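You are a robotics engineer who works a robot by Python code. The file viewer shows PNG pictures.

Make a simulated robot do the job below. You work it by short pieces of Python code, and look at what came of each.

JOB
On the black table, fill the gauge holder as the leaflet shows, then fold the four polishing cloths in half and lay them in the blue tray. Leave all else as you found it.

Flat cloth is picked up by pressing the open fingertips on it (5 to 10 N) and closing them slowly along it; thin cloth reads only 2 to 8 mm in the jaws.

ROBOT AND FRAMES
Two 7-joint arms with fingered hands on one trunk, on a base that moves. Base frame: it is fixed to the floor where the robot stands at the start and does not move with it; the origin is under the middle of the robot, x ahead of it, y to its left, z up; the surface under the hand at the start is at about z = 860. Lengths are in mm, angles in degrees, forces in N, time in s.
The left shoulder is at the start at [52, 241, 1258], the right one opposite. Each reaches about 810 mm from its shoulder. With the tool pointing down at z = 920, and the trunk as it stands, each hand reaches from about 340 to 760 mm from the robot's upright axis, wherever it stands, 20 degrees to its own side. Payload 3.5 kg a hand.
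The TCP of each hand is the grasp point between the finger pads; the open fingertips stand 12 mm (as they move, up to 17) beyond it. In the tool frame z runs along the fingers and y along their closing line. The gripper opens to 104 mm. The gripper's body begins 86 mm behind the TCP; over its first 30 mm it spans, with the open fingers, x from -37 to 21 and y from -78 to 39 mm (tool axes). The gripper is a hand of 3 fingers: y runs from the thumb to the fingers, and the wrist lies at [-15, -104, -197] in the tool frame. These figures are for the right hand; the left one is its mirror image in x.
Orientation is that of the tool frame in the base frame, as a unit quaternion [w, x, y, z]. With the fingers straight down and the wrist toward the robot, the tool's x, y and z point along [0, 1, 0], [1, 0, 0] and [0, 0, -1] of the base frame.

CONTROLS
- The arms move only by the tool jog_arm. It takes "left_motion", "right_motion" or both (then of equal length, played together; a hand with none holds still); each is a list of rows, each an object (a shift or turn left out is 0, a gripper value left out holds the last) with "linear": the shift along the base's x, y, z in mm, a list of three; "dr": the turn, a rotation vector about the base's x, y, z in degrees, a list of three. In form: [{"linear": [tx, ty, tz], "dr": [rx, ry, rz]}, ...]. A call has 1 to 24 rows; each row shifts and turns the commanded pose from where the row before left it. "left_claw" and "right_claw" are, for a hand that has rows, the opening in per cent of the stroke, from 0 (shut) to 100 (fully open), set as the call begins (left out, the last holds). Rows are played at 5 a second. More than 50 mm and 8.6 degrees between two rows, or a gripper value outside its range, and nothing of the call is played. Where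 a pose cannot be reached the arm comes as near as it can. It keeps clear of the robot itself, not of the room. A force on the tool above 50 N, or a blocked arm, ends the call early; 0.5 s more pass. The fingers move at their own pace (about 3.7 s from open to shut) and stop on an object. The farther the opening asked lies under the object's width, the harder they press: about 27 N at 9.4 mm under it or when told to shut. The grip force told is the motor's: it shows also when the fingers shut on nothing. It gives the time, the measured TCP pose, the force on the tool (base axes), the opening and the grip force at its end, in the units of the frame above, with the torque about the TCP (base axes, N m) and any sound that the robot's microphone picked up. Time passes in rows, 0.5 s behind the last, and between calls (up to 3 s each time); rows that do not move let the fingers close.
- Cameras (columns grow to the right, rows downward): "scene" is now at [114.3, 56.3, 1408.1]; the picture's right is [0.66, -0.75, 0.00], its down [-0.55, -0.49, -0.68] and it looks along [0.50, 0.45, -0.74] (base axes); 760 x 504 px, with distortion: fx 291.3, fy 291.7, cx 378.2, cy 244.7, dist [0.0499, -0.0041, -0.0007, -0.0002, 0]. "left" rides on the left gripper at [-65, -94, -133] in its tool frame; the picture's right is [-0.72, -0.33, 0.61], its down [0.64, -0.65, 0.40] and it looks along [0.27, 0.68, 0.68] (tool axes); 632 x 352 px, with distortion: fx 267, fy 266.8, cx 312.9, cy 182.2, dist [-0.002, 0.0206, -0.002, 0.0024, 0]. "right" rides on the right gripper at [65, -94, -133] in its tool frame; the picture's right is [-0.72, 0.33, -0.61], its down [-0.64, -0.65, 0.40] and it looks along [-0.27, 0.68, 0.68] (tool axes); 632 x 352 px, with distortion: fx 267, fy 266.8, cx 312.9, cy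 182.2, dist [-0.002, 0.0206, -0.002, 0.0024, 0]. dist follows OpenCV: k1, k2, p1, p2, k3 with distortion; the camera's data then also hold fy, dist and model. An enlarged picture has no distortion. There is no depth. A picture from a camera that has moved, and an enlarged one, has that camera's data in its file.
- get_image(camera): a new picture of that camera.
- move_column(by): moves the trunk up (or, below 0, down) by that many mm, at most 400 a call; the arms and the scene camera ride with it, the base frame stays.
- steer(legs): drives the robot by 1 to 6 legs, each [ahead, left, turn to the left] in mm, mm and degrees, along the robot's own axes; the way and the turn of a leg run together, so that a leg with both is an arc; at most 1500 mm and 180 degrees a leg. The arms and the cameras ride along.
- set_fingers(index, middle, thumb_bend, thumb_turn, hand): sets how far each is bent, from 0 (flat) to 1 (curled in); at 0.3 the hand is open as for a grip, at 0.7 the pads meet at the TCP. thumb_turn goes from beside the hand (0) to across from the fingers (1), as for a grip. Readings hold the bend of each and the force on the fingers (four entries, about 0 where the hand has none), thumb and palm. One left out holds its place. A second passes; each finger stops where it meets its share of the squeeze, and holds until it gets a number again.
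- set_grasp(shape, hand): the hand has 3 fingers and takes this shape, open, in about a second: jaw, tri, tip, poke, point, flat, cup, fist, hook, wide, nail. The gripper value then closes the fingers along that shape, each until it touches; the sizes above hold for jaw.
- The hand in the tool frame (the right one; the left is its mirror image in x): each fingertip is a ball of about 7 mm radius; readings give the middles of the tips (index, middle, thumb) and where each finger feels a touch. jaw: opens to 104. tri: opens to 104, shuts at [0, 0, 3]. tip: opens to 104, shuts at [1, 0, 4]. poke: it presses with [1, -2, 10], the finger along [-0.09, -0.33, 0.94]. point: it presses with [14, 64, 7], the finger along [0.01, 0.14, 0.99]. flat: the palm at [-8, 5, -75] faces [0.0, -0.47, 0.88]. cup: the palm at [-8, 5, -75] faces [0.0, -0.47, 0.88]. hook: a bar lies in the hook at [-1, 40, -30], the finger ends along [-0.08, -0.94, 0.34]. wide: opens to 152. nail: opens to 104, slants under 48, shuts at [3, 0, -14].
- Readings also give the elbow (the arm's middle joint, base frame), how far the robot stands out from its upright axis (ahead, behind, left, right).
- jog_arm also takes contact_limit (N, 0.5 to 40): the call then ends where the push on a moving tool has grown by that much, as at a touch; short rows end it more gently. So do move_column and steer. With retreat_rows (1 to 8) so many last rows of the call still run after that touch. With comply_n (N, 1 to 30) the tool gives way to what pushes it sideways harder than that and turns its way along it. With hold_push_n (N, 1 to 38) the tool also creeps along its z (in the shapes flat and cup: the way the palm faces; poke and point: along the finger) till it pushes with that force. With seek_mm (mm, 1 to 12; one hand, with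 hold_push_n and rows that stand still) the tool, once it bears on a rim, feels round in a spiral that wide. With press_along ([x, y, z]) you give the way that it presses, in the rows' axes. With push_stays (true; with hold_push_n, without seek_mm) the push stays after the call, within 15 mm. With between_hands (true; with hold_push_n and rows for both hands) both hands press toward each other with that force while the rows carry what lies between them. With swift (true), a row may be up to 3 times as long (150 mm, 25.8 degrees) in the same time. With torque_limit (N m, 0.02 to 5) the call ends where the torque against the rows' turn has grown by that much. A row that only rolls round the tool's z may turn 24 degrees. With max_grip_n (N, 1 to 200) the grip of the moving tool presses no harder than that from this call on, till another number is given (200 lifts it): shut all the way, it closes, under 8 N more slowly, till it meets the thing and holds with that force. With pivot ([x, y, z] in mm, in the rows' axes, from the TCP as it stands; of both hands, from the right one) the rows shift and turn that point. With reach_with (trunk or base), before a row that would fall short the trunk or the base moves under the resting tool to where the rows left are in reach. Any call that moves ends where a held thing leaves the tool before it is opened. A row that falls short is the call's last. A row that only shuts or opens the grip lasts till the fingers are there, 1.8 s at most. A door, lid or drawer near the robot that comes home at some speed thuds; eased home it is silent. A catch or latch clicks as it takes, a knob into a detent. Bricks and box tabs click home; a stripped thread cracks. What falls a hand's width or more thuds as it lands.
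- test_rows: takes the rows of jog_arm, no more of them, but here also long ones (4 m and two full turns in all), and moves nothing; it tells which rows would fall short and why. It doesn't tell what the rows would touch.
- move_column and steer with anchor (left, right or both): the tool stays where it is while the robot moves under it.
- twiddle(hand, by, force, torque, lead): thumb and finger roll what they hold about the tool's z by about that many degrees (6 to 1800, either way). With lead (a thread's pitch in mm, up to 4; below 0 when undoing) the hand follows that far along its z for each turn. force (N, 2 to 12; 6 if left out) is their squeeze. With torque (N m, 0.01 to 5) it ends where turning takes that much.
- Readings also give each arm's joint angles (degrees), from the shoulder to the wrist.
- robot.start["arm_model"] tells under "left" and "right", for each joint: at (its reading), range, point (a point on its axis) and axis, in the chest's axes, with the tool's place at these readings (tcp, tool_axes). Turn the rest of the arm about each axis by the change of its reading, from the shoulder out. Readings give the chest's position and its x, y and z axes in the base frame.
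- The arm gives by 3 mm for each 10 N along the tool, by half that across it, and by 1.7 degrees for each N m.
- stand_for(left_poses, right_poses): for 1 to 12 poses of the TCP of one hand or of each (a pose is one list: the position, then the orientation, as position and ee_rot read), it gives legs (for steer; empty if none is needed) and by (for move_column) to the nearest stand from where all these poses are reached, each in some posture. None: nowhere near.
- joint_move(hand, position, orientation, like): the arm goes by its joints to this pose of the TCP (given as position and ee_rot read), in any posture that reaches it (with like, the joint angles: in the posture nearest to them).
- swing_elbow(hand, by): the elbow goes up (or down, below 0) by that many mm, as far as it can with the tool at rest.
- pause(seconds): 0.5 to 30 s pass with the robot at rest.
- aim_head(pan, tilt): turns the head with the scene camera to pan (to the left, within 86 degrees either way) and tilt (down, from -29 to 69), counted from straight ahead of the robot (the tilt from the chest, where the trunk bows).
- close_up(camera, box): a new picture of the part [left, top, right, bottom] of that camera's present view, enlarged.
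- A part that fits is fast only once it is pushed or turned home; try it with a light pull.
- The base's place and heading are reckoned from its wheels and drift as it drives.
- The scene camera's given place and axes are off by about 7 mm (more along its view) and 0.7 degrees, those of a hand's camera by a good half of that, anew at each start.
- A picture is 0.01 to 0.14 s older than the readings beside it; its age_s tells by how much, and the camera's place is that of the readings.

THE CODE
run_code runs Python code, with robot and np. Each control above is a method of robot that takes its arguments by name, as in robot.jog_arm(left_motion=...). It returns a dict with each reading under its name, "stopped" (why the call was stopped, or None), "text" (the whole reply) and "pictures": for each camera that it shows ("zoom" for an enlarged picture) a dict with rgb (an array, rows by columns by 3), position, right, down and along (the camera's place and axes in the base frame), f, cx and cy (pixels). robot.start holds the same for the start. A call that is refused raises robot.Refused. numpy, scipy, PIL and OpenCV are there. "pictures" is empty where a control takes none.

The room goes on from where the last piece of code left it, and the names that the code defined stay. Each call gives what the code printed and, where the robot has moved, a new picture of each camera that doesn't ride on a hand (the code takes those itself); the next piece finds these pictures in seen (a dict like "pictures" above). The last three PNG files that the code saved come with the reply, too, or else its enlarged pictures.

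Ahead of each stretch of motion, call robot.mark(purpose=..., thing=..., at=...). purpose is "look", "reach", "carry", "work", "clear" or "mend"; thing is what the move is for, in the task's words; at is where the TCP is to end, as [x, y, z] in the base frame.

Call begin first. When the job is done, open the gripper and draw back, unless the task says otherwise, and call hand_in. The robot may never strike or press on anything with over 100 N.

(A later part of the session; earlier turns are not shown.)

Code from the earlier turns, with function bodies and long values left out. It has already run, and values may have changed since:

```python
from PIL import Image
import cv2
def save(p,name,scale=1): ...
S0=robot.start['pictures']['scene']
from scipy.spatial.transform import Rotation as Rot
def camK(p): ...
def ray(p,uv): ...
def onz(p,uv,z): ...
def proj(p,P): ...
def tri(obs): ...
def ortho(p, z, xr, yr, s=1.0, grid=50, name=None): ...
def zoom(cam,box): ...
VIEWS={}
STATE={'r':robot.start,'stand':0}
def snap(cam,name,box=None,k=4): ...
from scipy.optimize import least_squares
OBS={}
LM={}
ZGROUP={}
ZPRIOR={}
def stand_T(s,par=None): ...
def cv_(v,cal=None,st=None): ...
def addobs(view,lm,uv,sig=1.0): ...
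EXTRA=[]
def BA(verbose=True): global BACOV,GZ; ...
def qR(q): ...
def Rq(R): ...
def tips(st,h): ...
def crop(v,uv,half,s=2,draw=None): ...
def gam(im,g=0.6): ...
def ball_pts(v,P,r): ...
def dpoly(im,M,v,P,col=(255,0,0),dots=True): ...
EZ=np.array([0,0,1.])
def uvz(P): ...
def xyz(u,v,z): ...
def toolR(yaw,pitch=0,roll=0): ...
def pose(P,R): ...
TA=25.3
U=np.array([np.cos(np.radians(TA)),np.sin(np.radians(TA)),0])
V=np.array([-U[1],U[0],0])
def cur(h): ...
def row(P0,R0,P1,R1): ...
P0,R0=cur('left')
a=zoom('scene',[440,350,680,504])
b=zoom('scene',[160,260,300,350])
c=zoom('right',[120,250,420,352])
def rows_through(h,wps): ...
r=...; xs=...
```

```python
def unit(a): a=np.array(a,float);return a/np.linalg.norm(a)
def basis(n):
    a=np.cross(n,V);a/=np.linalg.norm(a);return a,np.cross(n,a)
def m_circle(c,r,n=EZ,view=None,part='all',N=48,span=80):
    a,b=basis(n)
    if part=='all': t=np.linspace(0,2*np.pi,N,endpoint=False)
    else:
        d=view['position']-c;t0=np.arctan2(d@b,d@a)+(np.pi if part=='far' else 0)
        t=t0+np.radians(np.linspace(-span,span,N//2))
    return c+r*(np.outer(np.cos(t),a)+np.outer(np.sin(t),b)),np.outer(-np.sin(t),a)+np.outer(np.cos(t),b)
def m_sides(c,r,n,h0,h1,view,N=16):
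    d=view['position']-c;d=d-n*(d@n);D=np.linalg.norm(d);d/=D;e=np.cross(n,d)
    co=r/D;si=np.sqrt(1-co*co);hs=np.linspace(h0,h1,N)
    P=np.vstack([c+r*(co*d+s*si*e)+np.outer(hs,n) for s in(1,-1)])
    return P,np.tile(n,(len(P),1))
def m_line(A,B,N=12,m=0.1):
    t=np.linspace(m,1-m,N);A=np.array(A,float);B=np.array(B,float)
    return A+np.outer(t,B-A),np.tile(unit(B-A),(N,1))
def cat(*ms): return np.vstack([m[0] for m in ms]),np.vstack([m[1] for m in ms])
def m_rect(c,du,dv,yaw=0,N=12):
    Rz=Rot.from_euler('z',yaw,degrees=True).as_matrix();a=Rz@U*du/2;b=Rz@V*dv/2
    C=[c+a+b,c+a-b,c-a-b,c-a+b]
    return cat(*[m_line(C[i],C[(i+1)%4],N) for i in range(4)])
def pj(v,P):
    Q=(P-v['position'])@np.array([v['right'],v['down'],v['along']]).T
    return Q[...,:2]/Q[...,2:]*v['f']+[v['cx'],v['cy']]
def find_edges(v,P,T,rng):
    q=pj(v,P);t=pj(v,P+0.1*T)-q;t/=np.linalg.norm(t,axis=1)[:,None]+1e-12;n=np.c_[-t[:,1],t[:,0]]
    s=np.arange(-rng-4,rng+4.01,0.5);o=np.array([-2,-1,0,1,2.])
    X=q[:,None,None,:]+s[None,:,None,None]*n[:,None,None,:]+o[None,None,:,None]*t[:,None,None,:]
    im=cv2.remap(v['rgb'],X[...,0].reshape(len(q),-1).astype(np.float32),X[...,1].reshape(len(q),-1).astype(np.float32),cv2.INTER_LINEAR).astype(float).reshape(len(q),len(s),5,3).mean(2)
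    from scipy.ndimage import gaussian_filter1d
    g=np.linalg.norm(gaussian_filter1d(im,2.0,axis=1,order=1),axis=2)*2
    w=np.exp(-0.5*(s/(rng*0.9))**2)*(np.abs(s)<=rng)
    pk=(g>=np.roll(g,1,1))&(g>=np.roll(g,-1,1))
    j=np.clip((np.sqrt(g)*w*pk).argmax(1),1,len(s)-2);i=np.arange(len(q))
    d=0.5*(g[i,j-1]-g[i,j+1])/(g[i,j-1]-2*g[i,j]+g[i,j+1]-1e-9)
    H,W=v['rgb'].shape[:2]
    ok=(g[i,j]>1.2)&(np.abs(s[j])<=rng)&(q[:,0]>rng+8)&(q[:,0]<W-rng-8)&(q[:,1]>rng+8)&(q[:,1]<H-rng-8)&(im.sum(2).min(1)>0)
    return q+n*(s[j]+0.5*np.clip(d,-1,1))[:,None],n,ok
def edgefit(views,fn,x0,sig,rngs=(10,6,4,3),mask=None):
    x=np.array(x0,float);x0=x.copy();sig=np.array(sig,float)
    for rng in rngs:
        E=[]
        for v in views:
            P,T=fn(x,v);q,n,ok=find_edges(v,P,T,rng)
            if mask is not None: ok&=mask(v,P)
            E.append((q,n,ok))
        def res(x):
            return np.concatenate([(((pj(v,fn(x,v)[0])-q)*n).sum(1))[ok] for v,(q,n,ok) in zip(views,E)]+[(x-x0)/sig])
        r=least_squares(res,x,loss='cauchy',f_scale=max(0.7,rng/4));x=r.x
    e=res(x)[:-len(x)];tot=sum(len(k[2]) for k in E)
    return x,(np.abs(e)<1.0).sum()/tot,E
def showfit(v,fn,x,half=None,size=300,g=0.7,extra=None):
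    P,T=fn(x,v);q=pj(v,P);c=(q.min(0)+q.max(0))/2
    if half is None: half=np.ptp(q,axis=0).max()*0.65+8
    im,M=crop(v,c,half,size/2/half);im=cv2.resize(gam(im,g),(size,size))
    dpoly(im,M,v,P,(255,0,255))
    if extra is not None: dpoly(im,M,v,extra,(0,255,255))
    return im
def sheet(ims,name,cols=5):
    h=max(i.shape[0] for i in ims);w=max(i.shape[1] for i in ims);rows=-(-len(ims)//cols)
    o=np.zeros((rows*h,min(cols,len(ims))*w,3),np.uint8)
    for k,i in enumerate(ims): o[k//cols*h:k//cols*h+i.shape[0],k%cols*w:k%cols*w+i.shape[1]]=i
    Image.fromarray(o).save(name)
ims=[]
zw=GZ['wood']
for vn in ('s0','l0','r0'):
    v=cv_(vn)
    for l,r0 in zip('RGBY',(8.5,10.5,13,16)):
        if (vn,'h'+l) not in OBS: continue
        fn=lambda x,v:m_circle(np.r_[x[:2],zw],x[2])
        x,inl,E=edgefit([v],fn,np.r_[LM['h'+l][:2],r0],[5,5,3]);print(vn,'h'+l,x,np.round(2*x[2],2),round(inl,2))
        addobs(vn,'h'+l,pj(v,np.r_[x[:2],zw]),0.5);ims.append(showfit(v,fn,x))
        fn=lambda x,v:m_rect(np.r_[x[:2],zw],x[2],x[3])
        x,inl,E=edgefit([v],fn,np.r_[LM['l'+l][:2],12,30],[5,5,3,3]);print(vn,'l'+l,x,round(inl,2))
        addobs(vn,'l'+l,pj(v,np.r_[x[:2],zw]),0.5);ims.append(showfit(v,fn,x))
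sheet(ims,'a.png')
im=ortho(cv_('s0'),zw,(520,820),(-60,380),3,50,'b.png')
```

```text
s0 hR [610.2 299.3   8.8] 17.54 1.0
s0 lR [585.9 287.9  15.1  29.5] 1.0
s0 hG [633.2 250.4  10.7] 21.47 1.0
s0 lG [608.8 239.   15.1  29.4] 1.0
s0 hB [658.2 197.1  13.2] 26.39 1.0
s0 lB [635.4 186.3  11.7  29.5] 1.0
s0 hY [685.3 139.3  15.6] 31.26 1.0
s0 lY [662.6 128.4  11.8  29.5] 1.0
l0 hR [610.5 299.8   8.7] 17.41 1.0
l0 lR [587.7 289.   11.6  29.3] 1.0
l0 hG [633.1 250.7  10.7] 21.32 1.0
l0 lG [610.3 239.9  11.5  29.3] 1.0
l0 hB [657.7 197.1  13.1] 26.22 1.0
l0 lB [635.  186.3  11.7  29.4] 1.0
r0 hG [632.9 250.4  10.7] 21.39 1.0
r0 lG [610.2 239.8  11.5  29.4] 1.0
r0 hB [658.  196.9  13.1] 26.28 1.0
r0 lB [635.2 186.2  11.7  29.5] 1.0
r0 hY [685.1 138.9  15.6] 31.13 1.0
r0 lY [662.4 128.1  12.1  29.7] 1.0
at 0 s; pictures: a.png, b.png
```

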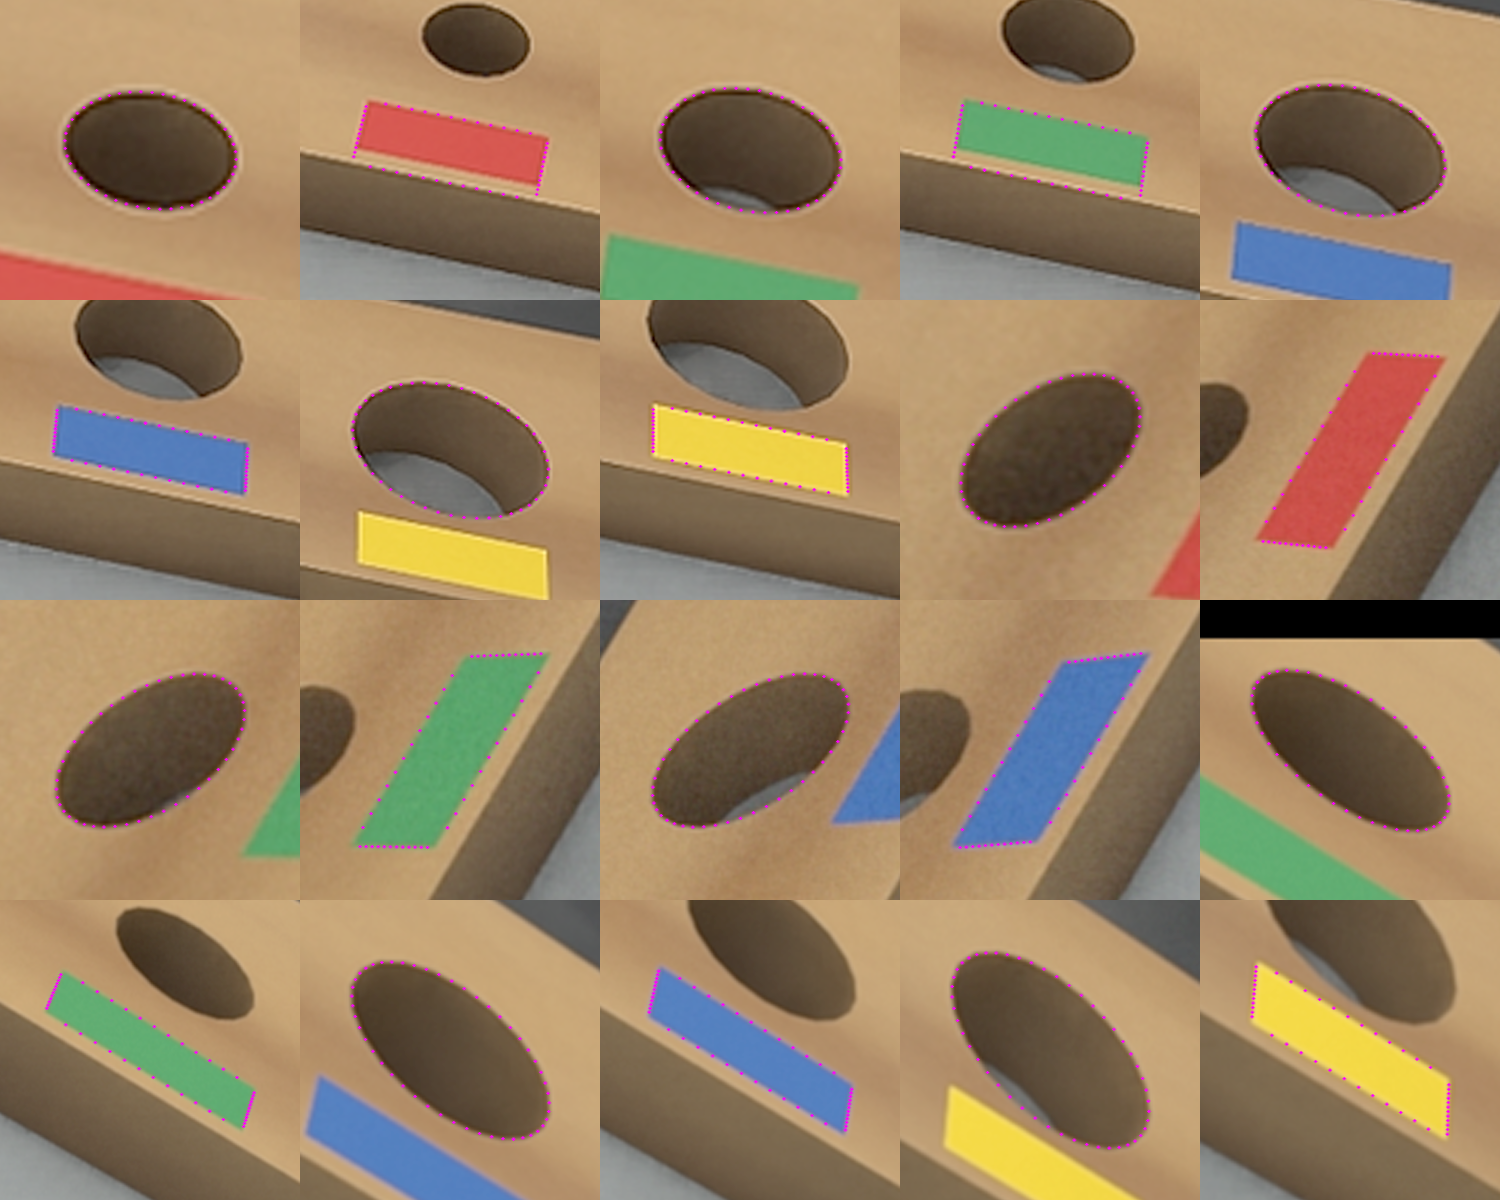

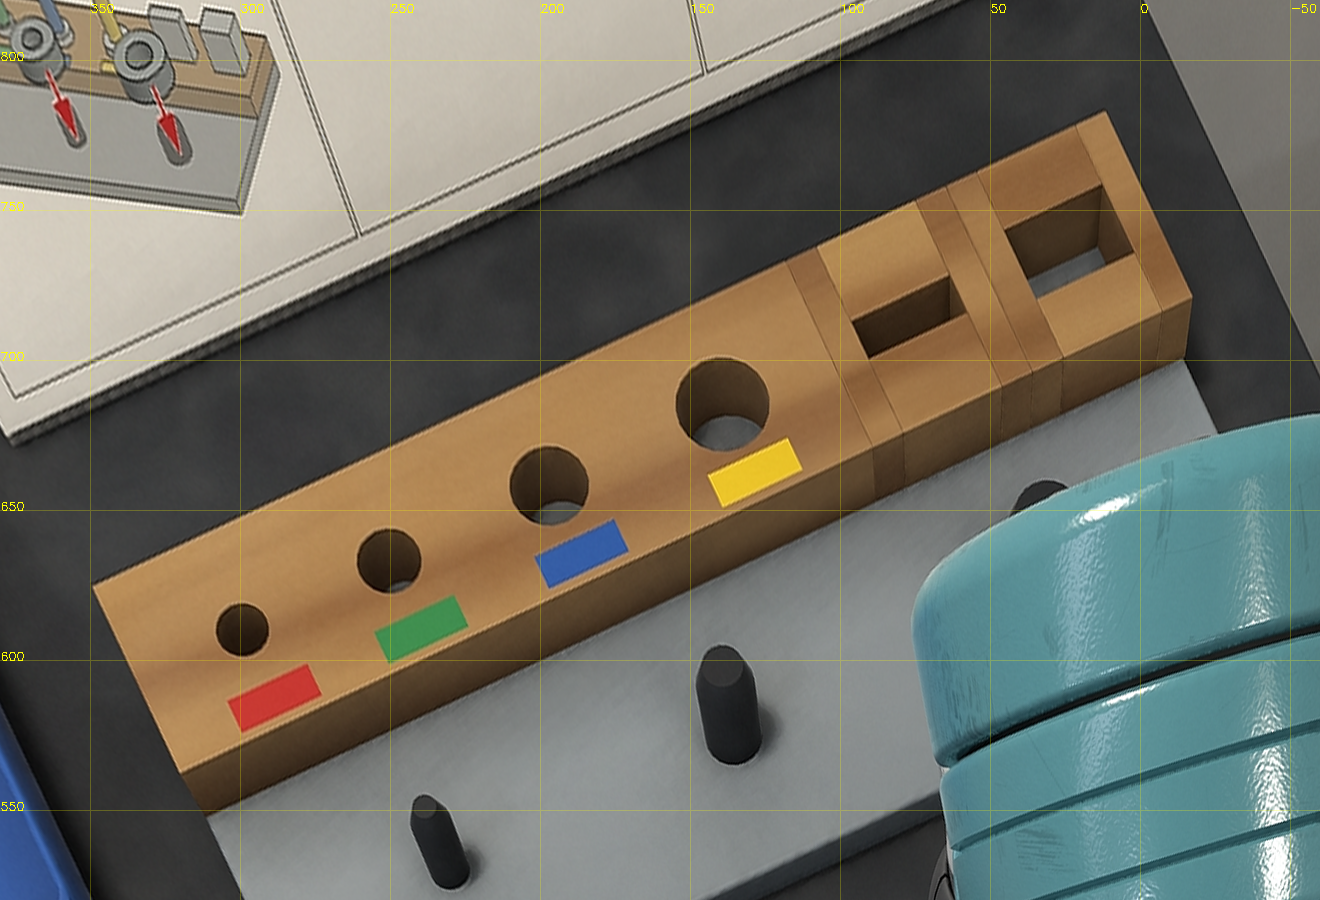

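```python
v=cv_('s0')
for l in 'RG':
    fn=lambda x,v:m_rect(np.r_[x[:2],zw],11.7,29.5)
    x,inl,E=edgefit([v],fn,LM['l'+l][:2]+U[:2]*0.5,[5,5],rngs=(3,3));print(l,x,inl);addobs('s0','l'+l,pj(v,np.r_[x[:2],zw]),0.5)
# wood outline and slots
fn=lambda x,v:m_rect(np.r_[x[:2],zw],x[2],x[3],x[4],N=30)
c=(LM['wBL']+LM['wFR'])/2
x,inl,E=edgefit([v],fn,[c[0],c[1],68,373,0],[5,5,5,5,2],rngs=(5,3,3));print('wood',x.round(2).tolist(),inl)
Rz=Rot.from_euler('z',x[4],degrees=True).as_matrix();c=np.r_[x[:2],zw]
for l,a,b in(('wBL',1,1),('wBR',1,-1),('wFR',-1,-1),('wFL',-1,1)): addobs('s0',l,pj(v,c+Rz@(a*U*x[2]/2+b*V*x[3]/2)),0.7)
ims=[]
for l,c0,du,dv in(('sThin',(714.5,77),14,36),('sThick',(739.5,23.5),25,36)):
  for vn in('s0','r0'):
    v=cv_(vn);fn=lambda x,v:m_rect(np.r_[x[:2],zw],x[2],x[3])
    x,inl,E=edgefit([v],fn,[*c0,du,dv],[5,5,2,2],rngs=(5,3,3));print(vn,l,x.round(2).tolist(),inl);ims.append(showfit(v,fn,x))
    addobs(vn,l,pj(v,np.r_[x[:2],zw]),0.7);ZGROUP[l]='wood'
for vn in('s0','l0'):
    v=cv_(vn);z=LM['ringL'][2];fn=lambda x,v:cat(m_circle(np.r_[x[:2],z],x[2]),m_circle(np.r_[x[:2],z],x[3]))
    x,inl,E=edgefit([v],fn,[*LM['ringL'][:2],29,14],[5,5,3,3]);print(vn,'ringL',x.round(2).tolist(),inl);ims.append(showfit(v,fn,x))
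    addobs(vn,'ringL',pj(v,np.r_[x[:2],z]),0.5)
def axis_(a,b): return unit(EZ+np.tan(np.radians(a))*U+np.tan(np.radians(b))*V)
def m_plug(c,n,r,hh,rh,H,v,top=True):
    ms=[m_circle(c,r,n,v,'near',span=70),m_sides(c,r,n,3,hh-2,v,8),m_circle(c+n*hh,r,n,v,'near',span=100),m_sides(c,rh,n,hh+8,H-6,v,16)]
    if top: ms.append(m_circle(c+n*(H-1),rh-1,n,v,'far',span=50))
    return cat(*ms)
for l,c0,r in(('R',(361.2,175.8),8),('B',(452,94),12.3)):
    vs_=[cv_('s0'),cv_('r0')]
    fn=lambda x,v:m_plug(x[:3],EZ,x[3],x[4],x[5],x[6],v,l=='R' or v['name']=='r0')
    x,inl,E=edgefit(vs_,fn,[*c0,868,r,24,6.8,75],[8,8,8,2,5,2,8],rngs=(25,15,10,6,4,3));print(l,x.round(2).tolist(),inl)
    for v in vs_: ims.append(showfit(v,fn,x))
sheet(ims,'a.png')
```

```text
R [587.4 288.6] 1.0
G [610.4 239.7] 1.0
wood [672.82, 165.96, 68.7, 373.21, -0.12] 1.0
s0 sThin [714.52, 77.03, 13.81, 36.54] 1.0
r0 sThin [714.2, 76.42, 13.42, 36.47] 1.0
s0 sThick [739.64, 23.74, 25.4, 36.43] 1.0
r0 sThick [739.2, 22.97, 25.33, 36.25] 1.0
s0 ringL [399.37, 317.22, 28.58, 14.62] 1.0
l0 ringL [399.54, 318.11, 28.65, 14.6] 1.0
R [360.42, 175.11, 871.26, 6.74, 25.52, 6.71, 74.87] 0.7666666666666667
B [450.34, 95.97, 868.17, 12.18, 22.93, 6.82, 73.36] 0.6666666666666666
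at 0 s; pictures: a.png
```

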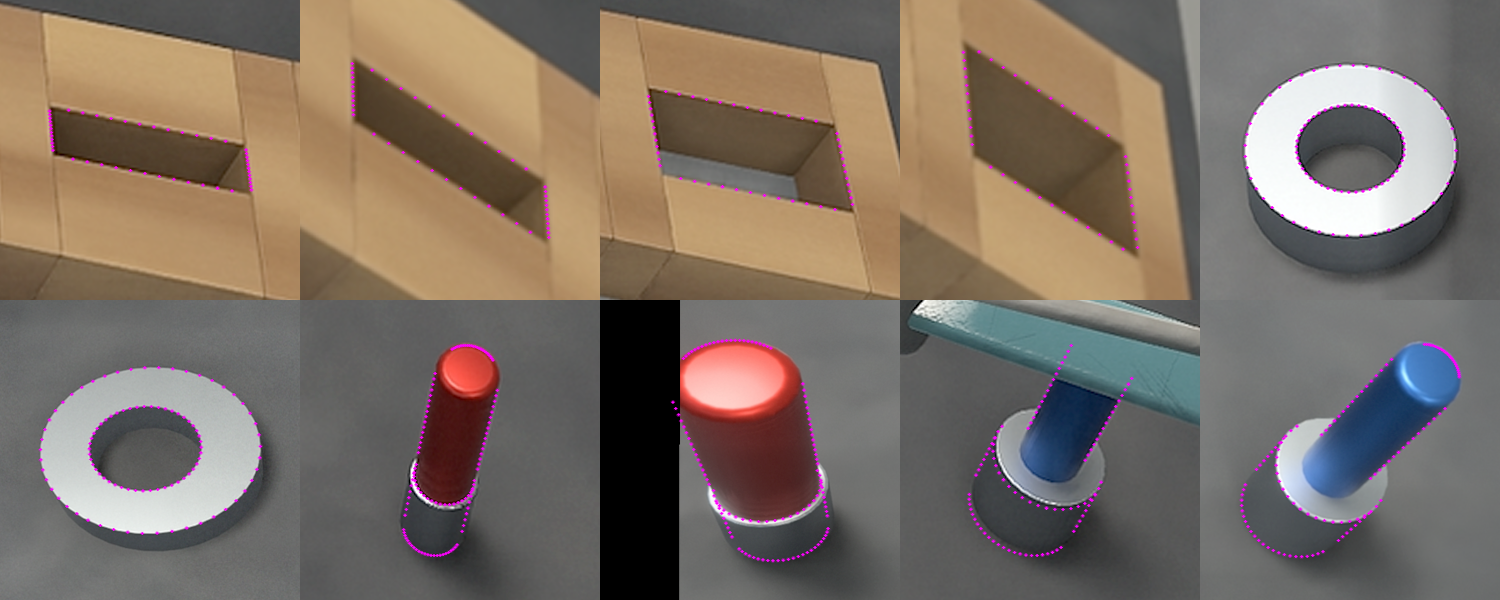

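```python
FIX={}
def fixres(cal,st,D,gz):
    out=[]
    for l,(P,s,sg) in FIX.items():
        if l in D:
            Rs,ts=stand_T(s,st[s]);out.append((D[l]-(Rs@P+ts))/sg)
    return np.concatenate(out) if out else np.zeros(1)
for vn,h,half,cs in(('s0','left',60,[(293,283),(165,225)]),('l0','left',120,[(797-480,177),(680-480,288)]),('r0','right',120,[(1152-960,193),(1274-960,305)])):
    v=cv_(vn);T=tips(robot.start,h);c=proj(v,T[:2].mean(0))
    for i in(0,1):
        l='tip0_%s%d'%(h,i);addobs(vn,l,c+(np.array(cs[i])-240)/(240/half),2.5);LM[l]=T[i].copy();FIX[l]=(T[i],0,0.6)
sc=1/1.0185
PR={'R':8,'G':10,'B':12.5,'Y':15}
def m_plug(c,n,r,hh,rh,H,v,top=True,bottom=True):
    ms=[m_sides(c,r,n,3,hh-2,v,8),m_circle(c+n*hh,r,n,v,'near',span=100),m_sides(c,rh,n,hh+10,H-6,v,16)]
    if bottom: ms.append(m_circle(c,r,n,v,'near',span=70))
    if top: ms.append(m_circle(c+n*(H-1.2),rh-0.7,n,v,'far',span=50))
    return cat(*ms)
ims=[]
for l,c0 in(('R',(360.4,175.1,870.5)),('B',(450.5,96,870.5))):
    for vn in('s0','r0'):
        v=cv_(vn);fn=lambda x,v:m_plug(x[:3],EZ,PR[l]*sc,25*sc,7*sc,75*sc,v,l=='R' or v['name']=='r0')
        x,inl,E=edgefit([v],fn,c0,[3,3,3],rngs=(8,6,4,3));print(l,vn,x.round(2).tolist(),inl);ims.append(showfit(v,fn,x))
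        addobs(vn,'p'+l,pj(v,x+EZ*25*sc),0.8);ZGROUP['p'+l]='head'
        if l=='R': addobs(vn,'topR',pj(v,x+EZ*75*sc),1.0)
sheet(ims,'a.png')
EXTRA[:]=[fixres,lambda cal,st,D,gz:[(np.linalg.norm(D['wBL']-D['wBR'])-380)/2.0,*((D['topR']-D['pR']-[0,0,50])/[.2,.2,1])]]
ZPRIOR['head']=(885,3.0)
BA()
for l in LM: print(l,LM[l],uvz(LM[l]),BACOV[2][BACOV[4].index(l)])
print(np.linalg.norm(LM['wBL']-LM['wBR']))
```

```text
R s0 [366.72, 178.09, 860.57] 0.8583333333333333
R r0 [361.55, 176.88, 865.65] 0.5583333333333333
B s0 [456.39, 96.54, 859.32] 0.6770833333333334
B r0 [450.19, 95.97, 867.76] 0.6916666666666667
scene [-4.86, 1.8, 2.31, -0.36, -0.72, -0.17] +- [2.18, 1.87, 1.25, 0.17, 0.19, 0.11]
left [-0.68, 1.59, 1.22, -0.13, -0.31, 0.03] +- [0.88, 0.84, 1.4, 0.17, 0.18, 0.13]
right [1.03, -2.07, 7.3, -0.21, 0.23, 0.37] +- [0.75, 0.74, 1.41, 0.16, 0.14, 0.13]
{'head': 886.7, 'wood': 891.5}
l0 14 rms px 0.66 max 1.57 topG
r0 16 rms px 0.68 max 1.74 wFR
s0 24 rms px 0.82 max 2.15 tip0_left1
fBL [712.5 396.2 869.2] [813.5  53.7 869.2] [3.9 1.5 3.3]
fBR [899.6  16.7 862.7] [ 820.4 -369.4  862.7] [6.7 1.7 3.9]
fTL [ 847.   459.7 1127.4] [ 962.2   53.7 1127.4] [4.3 1.8 1.8]
hB [667.3 197.4 891.5] [ 687.6 -106.7  891.5] [2.  0.7 1.6]
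hG [642.1 251.8 891.5] [688.1 -46.8 891.5] [1.9 0.7 1.6]
hR [619.  301.7 891.5] [688.6   8.2 891.5] [1.8 0.7 1.6]
hY [694.6 138.5 891.5] [ 687.1 -171.6  891.5] [2.1 0.8 1.6]
lB [644.  186.5 891.6] [ 661.9 -106.6  891.6] [1.9 0.6 1.6]
lG [618.8 240.9 891.6] [662.3 -46.7 891.6] [1.8 0.6 1.6]
lR [595.7 290.8 891.5] [662.8   8.3 891.5] [1.7 0.6 1.6]
lY [671.4 127.5 891.5] [ 661.5 -171.6  891.5] [2.  0.7 1.6]
ringL [403.9 320.1 878.5] [501.9 116.7 878.5] [1.2 0.6 1.7]
topG [850.9 503.1 936.9] [984.2  91.2 936.9] [9.9 4.2 5.7]
topR [365.8 176.9 936. ] [406.3   3.6 936. ] [1.1 0.8 1.7]
wBL [633.7 352.4 891.5] [723.5  47.8 891.5] [1.9 0.9 1.6]
wBR [793.9   8.4 891.5] [ 721.3 -331.7  891.5] [2.7 1.2 1.6]
wFL [570.3 322.9 891.5] [653.6  48.2 891.5] [1.7 0.7 1.6]
wFR [730.3 -21.1 891.5] [ 651.3 -331.1  891.5] [2.4 1.2 1.6]
tip0_left0 [ 421.8  445.1 1085.5] [ 571.6  222.1 1085.5] [0.5 0.5 0.5]
tip0_left1 [ 422.5  462.4 1084.6] [ 579.6  237.5 1084.6] [0.6 0.5 0.5]
tip0_right0 [465.1  49.4 981.5] [ 441.6 -154.   981.5] [0.5 0.5 0.5]
tip0_right1 [465.8  32.2 980.7] [ 434.9 -169.9  980.7] [0.5 0.5 0.5]
pB [455.3  95.6 886.7] [ 452.5 -108.1  886.7] [1.5 0.7 1.8]
pR [365.8 177.  886.7] [406.4   3.7 886.7] [1.1 0.8 1.8]
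sThick [749.2  20.7 891.5] [ 686.2 -301.5  891.5] [2.5 1.1 1.6]
sThin [723.9  75.  891.5] [ 686.5 -241.6  891.5] [2.3 0.9 1.6]
379.5113648845913
at 0 s; pictures: a.png
```

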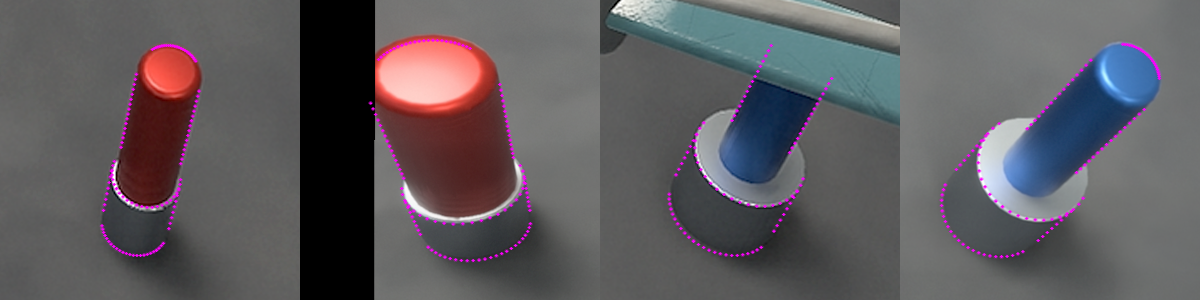

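```python
from scipy.spatial.transform import Slerp
from scipy.interpolate import CubicSpline, PchipInterpolator
ZT=861.3
def w2o(P,R=None):
    Rs,ts=stand_T(STATE['stand']);Po=Rs.T@(np.array(P,float)-ts)
    return Po if R is None else (Po,Rs.T@R)
def curw(h,st=None):
    st=STATE['r'] if st is None else st
    Rs,ts=stand_T(STATE['stand']);return Rs@np.array(st[h+'_position'],float)+ts,Rs@qR(st[h+'_ee_rot'])
def dense(P0,R0,wps,blend=30):
    "rounded polyline through the waypoints; returns path parameter, points, rotations"
    Ps=[np.array(P0,float)]+[np.array(w[0],float) for w in wps];Rs=[R0]+[w[1] for w in wps]
    rv=[Rot.from_matrix(R) for R in Rs]
    L=[max(np.linalg.norm(Ps[i+1]-Ps[i]),np.degrees((rv[i+1]*rv[i].inv()).magnitude())*5.8,1e-3) for i in range(len(wps))]
    s=np.r_[0,np.cumsum(L)];ss=np.linspace(0,s[-1],400)
    def lin(t): return np.c_[[np.interp(t,s,np.array(Ps)[:,k]) for k in range(3)]].T
    P=lin(ss)
    for i in range(1,len(wps)):
        b=min(wps[i-1][2] if len(wps[i-1])>2 else blend,L[i-1]*0.5,L[i]*0.5)
        if b<=0: continue
        m=np.abs(ss-s[i])<b;t=((ss[m]-s[i]+b)/(2*b))[:,None];A,B=lin(np.array([s[i]-b,s[i]+b]))
        P[m]=(1-t)**2*A+2*t*(1-t)*Ps[i]+t*t*B
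    return ss,P,Slerp(s,Rot.concatenate(rv))
def profile(n,ramp=2.0):
    k=np.arange(n)+0.5;v=np.minimum(1,np.minimum(k,n-k)/ramp+0.1) if ramp else np.ones(n)
    return np.r_[0,np.cumsum(v)]/v.sum()
def sample(D,n,ramp=2.0):
    ss,P,sl=D;t=np.clip(profile(n,ramp)*ss[-1],0,ss[-1])
    return np.c_[[np.interp(t,ss,P[:,k]) for k in range(3)]].T,sl(t).as_matrix()
def plan(left=None,right=None,step=40,n=None,ramp=2.0,start=None,lead=0,tail=0):
    D={h:dense(*(start[h] if start else curw(h)),w) for h,w in(('left',left),('right',right)) if w}
    if n is None:
        n=1
        while max(np.diff(profile(n,ramp)).max()*d[0][-1] for d in D.values())>step: n+=1
    Rs,_=stand_T(STATE['stand']);out={}
    z={'linear':[0.,0.,0.],'dr':[0.,0.,0.]}
    for h,d in D.items():
        P,R=sample(d,n,ramp);P=P@Rs;R=[Rs.T@r for r in R]
        out[h+'_motion']=[z]*lead+[row(P[i],R[i],P[i+1],R[i+1]) for i in range(n)]+[z]*tail
    return out
def test(rows):
    r=robot.test_rows(**rows);t='\n'.join(l for l in r['text'].split('\n') if 'fingertips at' not in l);return t
def testw(left=None,right=None):
    Rs,_=stand_T(STATE['stand']);kw={}
    n=max(len(w) for w in(left,right) if w)
    for h,w in(('left',left),('right',right)):
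        if w: kw[h+'_motion']=rows_through(h,[w2o(x[0],x[1]) for x in list(w)+[w[-1]]*(n-len(w))])
    return test(kw)
LOG=[]
def report(r,hands=('left','right')):
    print('t',r.get('t'),'stopped:',r.get('stopped'))
    for h in hands:
        P,R=curw(h,r);e=Rot.from_matrix(R@toolR(0).T).as_euler('ZYX',degrees=True)
        print(' ',h,'P',P,'uvz',uvz(P),'yaw/pitch/roll',e*[1,-1,1],'F',r[h+'_wrist_force'],'w',r[h+'_width'],'grip',r[h+'_gripper_force'],'ff',r[h+'_finger forces'])
        print('     q',r[h+'_joint angles'],'elbow',r[h+'_elbow'])
    known=set(robot.start.keys())
    ex={k:v for k,v in r.items() if k not in known}
    if ex: print('  extra',ex)
def done(r,hands=('left','right'),quiet=False):
    STATE['r']=r;LOG.append({k:v for k,v in r.items() if k!='pictures'})
    if not quiet: report(r,hands)
    return r
def jog(rows,quiet=False,**kw):
    r=robot.jog_arm(**rows,**kw)
    return done(r,[h for h in('left','right') if h+'_motion' in rows],quiet)
def mark(purpose,thing,at): robot.mark(purpose=purpose,thing=thing,at=[round(float(x),1) for x in w2o(at)])
# arm model
AM=robot.start['arm_model']
def fk(h,q,pts=False):
    m=AM[h];R=np.eye(3);t=np.zeros(3);J=[]
    for i in range(7):
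        p=np.array(m['point'][i]);a=unit(m['axis'][i]);J.append(R@p+t)
        Ri=Rot.from_rotvec(a*np.radians(q[i]-m['at'][i])).as_matrix()
        t=t+R@(p-Ri@p);R=R@Ri
    o=(R@np.array(m['tcp'])+t,R@np.array(m['tool_axes']).T)
    return o+(np.array(J),) if pts else o
pR=np.r_[LM['pR'][:2],917];pB=np.r_[LM['pB'][:2],917];hR=np.r_[LM['hR'][:2],927];hB=np.r_[LM['hB'][:2],927]
up=lambda P,d:np.array(P,float)+[0,0,d]
RP=[([420,-60,1050],toolR(5)),([420,-240,1050],toolR(5))]
for y1,y2,y3,y4 in((-15,0,-20,-5),(-25,-10,-30,-15),(0,10,-10,5)):
    W=[([366,330,1050],toolR(y1/2)),(up(pR,65),toolR(y1)),(pR,toolR(y1)),(up(pR,60),toolR(y1)),(up(hR,40),toolR(y2)),(hR,toolR(y2)),(up(hR,50),toolR(y2)),(up(pB,60),toolR(y3)),(pB,toolR(y3)),(up(pB,60),toolR(y3)),(up(hB,40),toolR(y4)),(hB,toolR(y4)),(up(hB,60),toolR(y4))]
    print(y1,testw(W,RP))
```

```text
-15 left hand would fall short: row 2 (row 2: joint 4 at its end (1 is at the shoulder); short by 137.0 mm and 6.0 degrees; another posture of the arm reaches the last pose; with reach_with the robot looks for a place from which the rows are in reach)
-25 left hand would fall short: row 2 (row 2: joint 4 at its end (1 is at the shoulder); short by 74.0 mm and 5.0 degrees; another posture of the arm reaches the last pose; with reach_with the robot looks for a place from which the rows are in reach)
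0 left hand would fall short: row 2, 3, 4 (row 2: joint 4 at its end (1 is at the shoulder); short by 165.0 mm and 0.0 degrees; another posture of the arm reaches the last pose; with reach_with the robot looks for a place from which the rows are in reach)
at 0 s; pictures: scene
```

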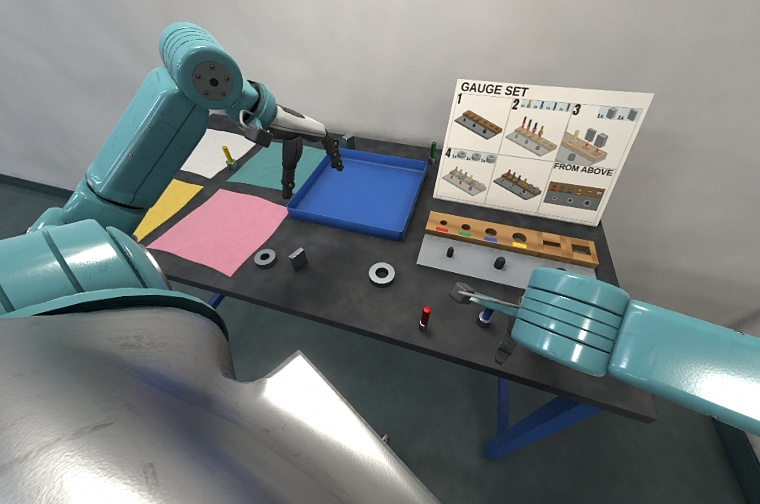

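```python
def chest_w(st=None):
    st=STATE['r'] if st is None else st
    Rs,ts=stand_T(STATE['stand']);return Rs@np.array(st['chest position'])+ts,Rs@np.array(st['chest axes']).T
def ik(h,P,R,chest=None,q0=None,seeds=8):
    c,Rc=chest_w() if chest is None else chest
    Pt=Rc.T@(np.array(P,float)-c);Rt=Rc.T@R
    rg=np.array(AM[h]['range']);mid=rg.mean(1);hw=np.ptp(rg,axis=1)/2
    def res(q):
        p,r=fk(h,q);return np.r_[p-Pt,300*Rot.from_matrix(r@Rt.T).as_rotvec(),0.5*((q-mid)/hw)**3]
    out=[];rs=np.random.RandomState(0)
    S=[q0] if q0 is not None else [[20,50,-20,100,30,-70,30],[60,30,-70,90,30,-70,70],[0,40,20,100,30,-80,0]]+[mid+hw*rs.uniform(-.7,.7,7) for _ in range(seeds-3)]
    for s in S:
        r=least_squares(res,np.clip(s,rg[:,0]+.1,rg[:,1]-.1),bounds=(rg[:,0],rg[:,1]),max_nfev=80)
        e=np.linalg.norm(r.fun[:6]);m=np.minimum(r.x-rg[:,0],rg[:,1]-r.x).min()
        out.append((round(e,1),round(m,1),r.x,Rc@fk(h,r.x,True)[2][3]+c))
    out.sort(key=lambda o:(round(o[0]),-o[1]))
    return out[0]
for nm,P in(('pR+65',up(pR,65)),('pR',pR),('pB+65',up(pB,65)),('pB',pB),('hR+40',up(hR,40)),('hB+40',up(hB,40))):
    for y in(0,-20,-40,-60):
        print(nm,y,*ik('left',P,toolR(y),seeds=3))
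```

```text
pR+65 0 5.0 0.0 [ 47.4  49.9 -60.8 144.   27.7 -99.1  73.9] [ 205.9  455.2 1110.1]
pR+65 -20 0.0 0.1 [ 44.1  58.4 -55.5 143.9  36.3 -80.6  54.1] [ 176.5  485.  1130. ]
pR+65 -40 0.0 4.8 [ 32.1  57.8 -38.7 139.2  50.9 -72.4  23.7] [ 151.7  486.  1111.5]
pR+65 -60 0.0 11.8 [ 36.7  59.9 -40.7 132.2  69.1 -66.1  -2.5] [ 158.   492.1 1127.1]
pR 0 0.0 5.2 [ 30.   47.8 -56.4 138.8  13.1 -91.1  67.8] [ 159.   447.9 1065.2]
pR -20 0.0 6.4 [ 25.3  53.4 -48.4 137.6  24.1 -74.7  46.6] [ 137.9  469.6 1079.7]
pR -40 0.0 10.7 [ 20.4  54.  -38.3 133.3  41.3 -65.4  17.9] [ 124.   474.1 1079.3]
pR -60 0.0 17.3 [ 27.9  57.3 -42.8 126.7  61.6 -59.2  -7.8] [ 140.8  483.8 1101.2]
pB+65 0 0.0 22.8 [ 73.4  34.  -82.4 121.2  35.3 -91.2  83.1] [ 300.2  385.5 1163.4]
pB+65 -20 0.0 22.5 [ 67.9  39.5 -75.3 121.5  39.2 -78.1  59.1] [ 277.9  410.8 1150.4]
pB+65 -40 0.0 26.1 [ 61.6  41.6 -65.9 117.9  50.3 -69.   30.4] [ 261.   421.1 1134.2]
pB+65 -60 0.0 32.9 [ 61.   41.5 -62.3 111.1  67.  -64.7   1.2] [ 260.2  421.4 1133.2]
pB 0 0.0 28.0 [ 67.6  33.5 -88.  116.   26.8 -84.1  85.1] [ 289.4  382.9 1135.7]
pB -20 0.0 27.7 [ 53.6  37.2 -70.3 116.3  28.6 -74.   53.7] [ 250.3  401.3 1095.5]
pB -40 0.0 31.1 [ 48.3  38.4 -60.9 112.9  41.6 -65.3  24.2] [ 234.4  408.3 1084.2]
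pB -60 0.0 37.8 [ 50.3  38.7 -59.5 106.2  60.3 -60.9  -4.7] [ 240.   409.9 1091.9]
hR+40 0 0.0 52.6 [ 65.4  44.6 -60.5  81.   48.3 -62.4  34.6] [ 260.7  434.3 1155.5]
hR+40 -20 0.0 59.0 [ 66.2  45.4 -59.7  74.7  66.1 -56.    4.1] [ 259.8  437.8 1160.3]
hR+40 -40 0.0 57.6 [ 70.4  43.2 -62.4  62.9  87.  -57.4 -29.6] [ 273.1  428.2 1171.1]
hR+40 -60 0.0 41.9 [ 71.7  33.8 -52.   43.9  91.3 -72.4 -61.5] [ 300.2  389.6 1169.9]
hB+40 0 0.0 49.3 [ 74.2  26.3 -69.4  64.9  45.5 -61.9  40.4] [ 319.1  350.  1166.9]
hB+40 -20 0.0 50.0 [ 72.5  27.  -63.6  60.1  59.3 -56.3   9.4] [ 315.7  354.3 1162.3]
hB+40 -40 0.0 45.3 [ 74.9  24.1 -62.3  47.3  78.9 -56.9 -25.9] [ 324.6  340.2 1172.3]
hB+40 -60 3.0 9.4 [ 83.   10.1 -60.   11.4  95.  -67.  -69.2] [ 349.4  268.8 1209.4]
at 0 s; pictures: none, as the robot has not moved
```

```python
WL=[([385,320,1030],toolR(-32),60),(up(pR,55),toolR(-45))]
WR=[([425,-50,1040],toolR(0),50),([440,-240,1030],toolR(0))]
rows=plan(WL,WR,step=38);print(len(rows['left_motion']),test(rows))
W=WL+[(pR,toolR(-45)),(up(pR,55),toolR(-45)),(up(hR,35),toolR(-20)),(hR,toolR(-20)),(up(hR,50),toolR(-20)),(up(pB,60),toolR(-25)),(pB,toolR(-25)),(up(pB,60),toolR(-25)),(up(hB,40),toolR(-10)),(hB,toolR(-10)),(up(hB,60),toolR(-10))]
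print(testw(W,WR))
for r_ in rows['left_motion']: print(np.array(r_['linear']),np.array(r_['dr']))
```

```text
11 every row is in reach
every row is in reach
[ 1.4 -9.  -4. ] [ 0.   0.  -2.2]
[  3.5 -21.8  -9.7] [ 0.   0.  -5.3]
[  4.1 -25.6 -11.5] [ 0.   0.  -6.3]
[  4.1 -25.6 -11.5] [ 0.   0.  -6.3]
[  3.4 -26.3 -11.6] [ 0.   0.  -6.3]
[  0.9 -28.5 -12.2] [ 0.  0. -6.]
[ -1.7 -30.9 -12.9] [ 0.  0. -3.]
[ -4.1 -33.  -13.4] [ 0.  0. -3.]
[ -4.5 -33.4 -13.5] [ 0.  0. -3.]
[ -3.8 -28.4 -11.5] [ 0.   0.  -2.6]
[ -1.6 -11.7  -4.7] [ 0.   0.  -1.1]
at 0 s; pictures: scene
```

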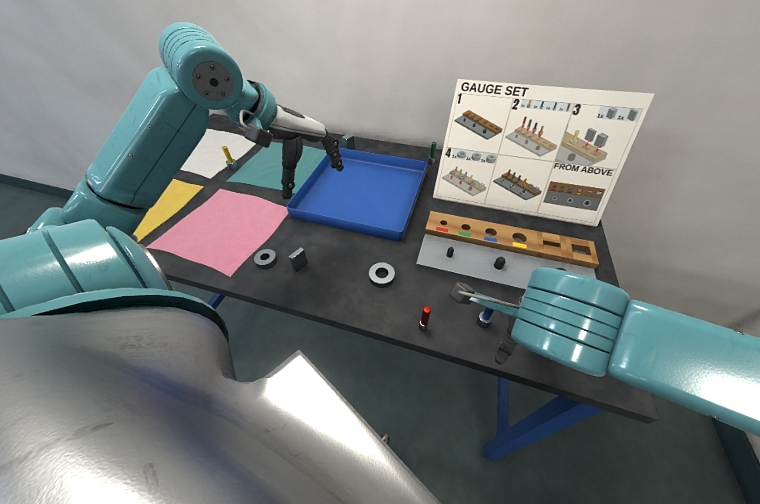

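```python
mark('reach','red plug gauge',pR)
r=jog(rows,left_claw=45,max_grip_n=14)
print(r['text'])
vl=snap('left','l1',None,3);vs=snap('scene','s1',[230,120,630,360],5);vr=snap('right','r1',None,3)
save(vl,'a.png',0.75);save(vs,'b.png',0.7);save(vr,'c.png',0.6)
```

```text
t 2.6 stopped: None
  left P [365.2 176.7 972.2] uvz [405.7   3.7 972.2] yaw/pitch/roll [-44.9  -0.3   0.1] F [-0.6, -0.4, 0.2] w 46.3 grip 0.1 ff [0.0, 0.0, 0.0, 0.1, 0.0, 0.0]
     q [19.7, 46.2, -23.2, 137.0, 51.4, -81.2, 7.7] elbow [132.0, 450.0, 1056.0]
  right P [ 439.6 -240.2 1030.5] uvz [ 294.8 -405.  1030.5] yaw/pitch/roll [ 0.2 -0.   0. ] F [0.4, 0.4, -0.4] w 103.7 grip 0.1 ff [0.0, 0.1, 0.0, 0.1, 0.0, 0.1]
     q [87.6, 65.1, -88.6, 132.8, 49.0, -75.3, 72.9] elbow [203.0, -502.0, 1240.0]
  extra {"left joints allow a turn about the tool's z of": [210.0, -30.0], "right joints allow a turn about the tool's z of": [100.0, -230.0]}
t: 2.6
left_position: [365.2, 176.7, 972.2]
left_ee_rot: [-0.003, 0.924, 0.384, 0.0]
left_wrist_force: [-0.6, -0.4, 0.2]
left_wrist_torque: [0.06, -0.06, 0.08]
left_width: 46.3
left_gripper_force: 0.1
left_shape: jaw
left_bend: [0.52, 0.52, 0.52, 1.0]
left_finger forces: [0.0, 0.0, 0.0, 0.1, 0.0, 0.0]
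left_fingertips: [[-6.4, 31.6, 4.0], [11.0, 30.3, 4.0], [-0.1, -31.9, 3.1]]
left_joint angles: [19.7, 46.2, -23.2, 137.0, 51.4, -81.2, 7.7]
left_elbow: [132.0, 450.0, 1056.0]
right_position: [439.6, -240.2, 1030.5]
right_ee_rot: [0.0, 0.706, 0.708, 0.0]
right_wrist_force: [0.4, 0.4, -0.4]
right_wrist_torque: [-0.05, 0.04, -0.02]
right_width: 103.7
right_gripper_force: 0.1
right_shape: jaw
right_bend: [0.3, 0.3, 0.3, 0.97]
right_finger forces: [0.0, 0.1, 0.0, 0.1, 0.0, 0.1]
right_fingertips: [[6.1, 58.1, 3.8], [-11.0, 58.9, 4.6], [0.2, -59.1, 1.6]]
right_joint angles: [87.6, 65.1, -88.6, 132.8, 49.0, -75.3, 72.9]
right_elbow: [203.0, -502.0, 1240.0]
left joints allow a turn about the tool's z of: [210.0, -30.0]
right joints allow a turn about the tool's z of: [100.0, -230.0]
trunk travel left (down, up): [-354.0, 400.0]
robot x, y, heading: [-1.6, -0.8, 0.0]
stands out: [520.0, 240.0, 520.0, 560.0]
chest position: [31.7, -0.1, 1260.4]
chest axes: [[0.9961, 0.0, -0.0879], [0.0, 1.0, 0.0001], [0.0879, -0.0001, 0.9961]]
head pan, tilt: [41.6, 47.5]
at 3 s; pictures: scene, a.png, b.png, c.png
```

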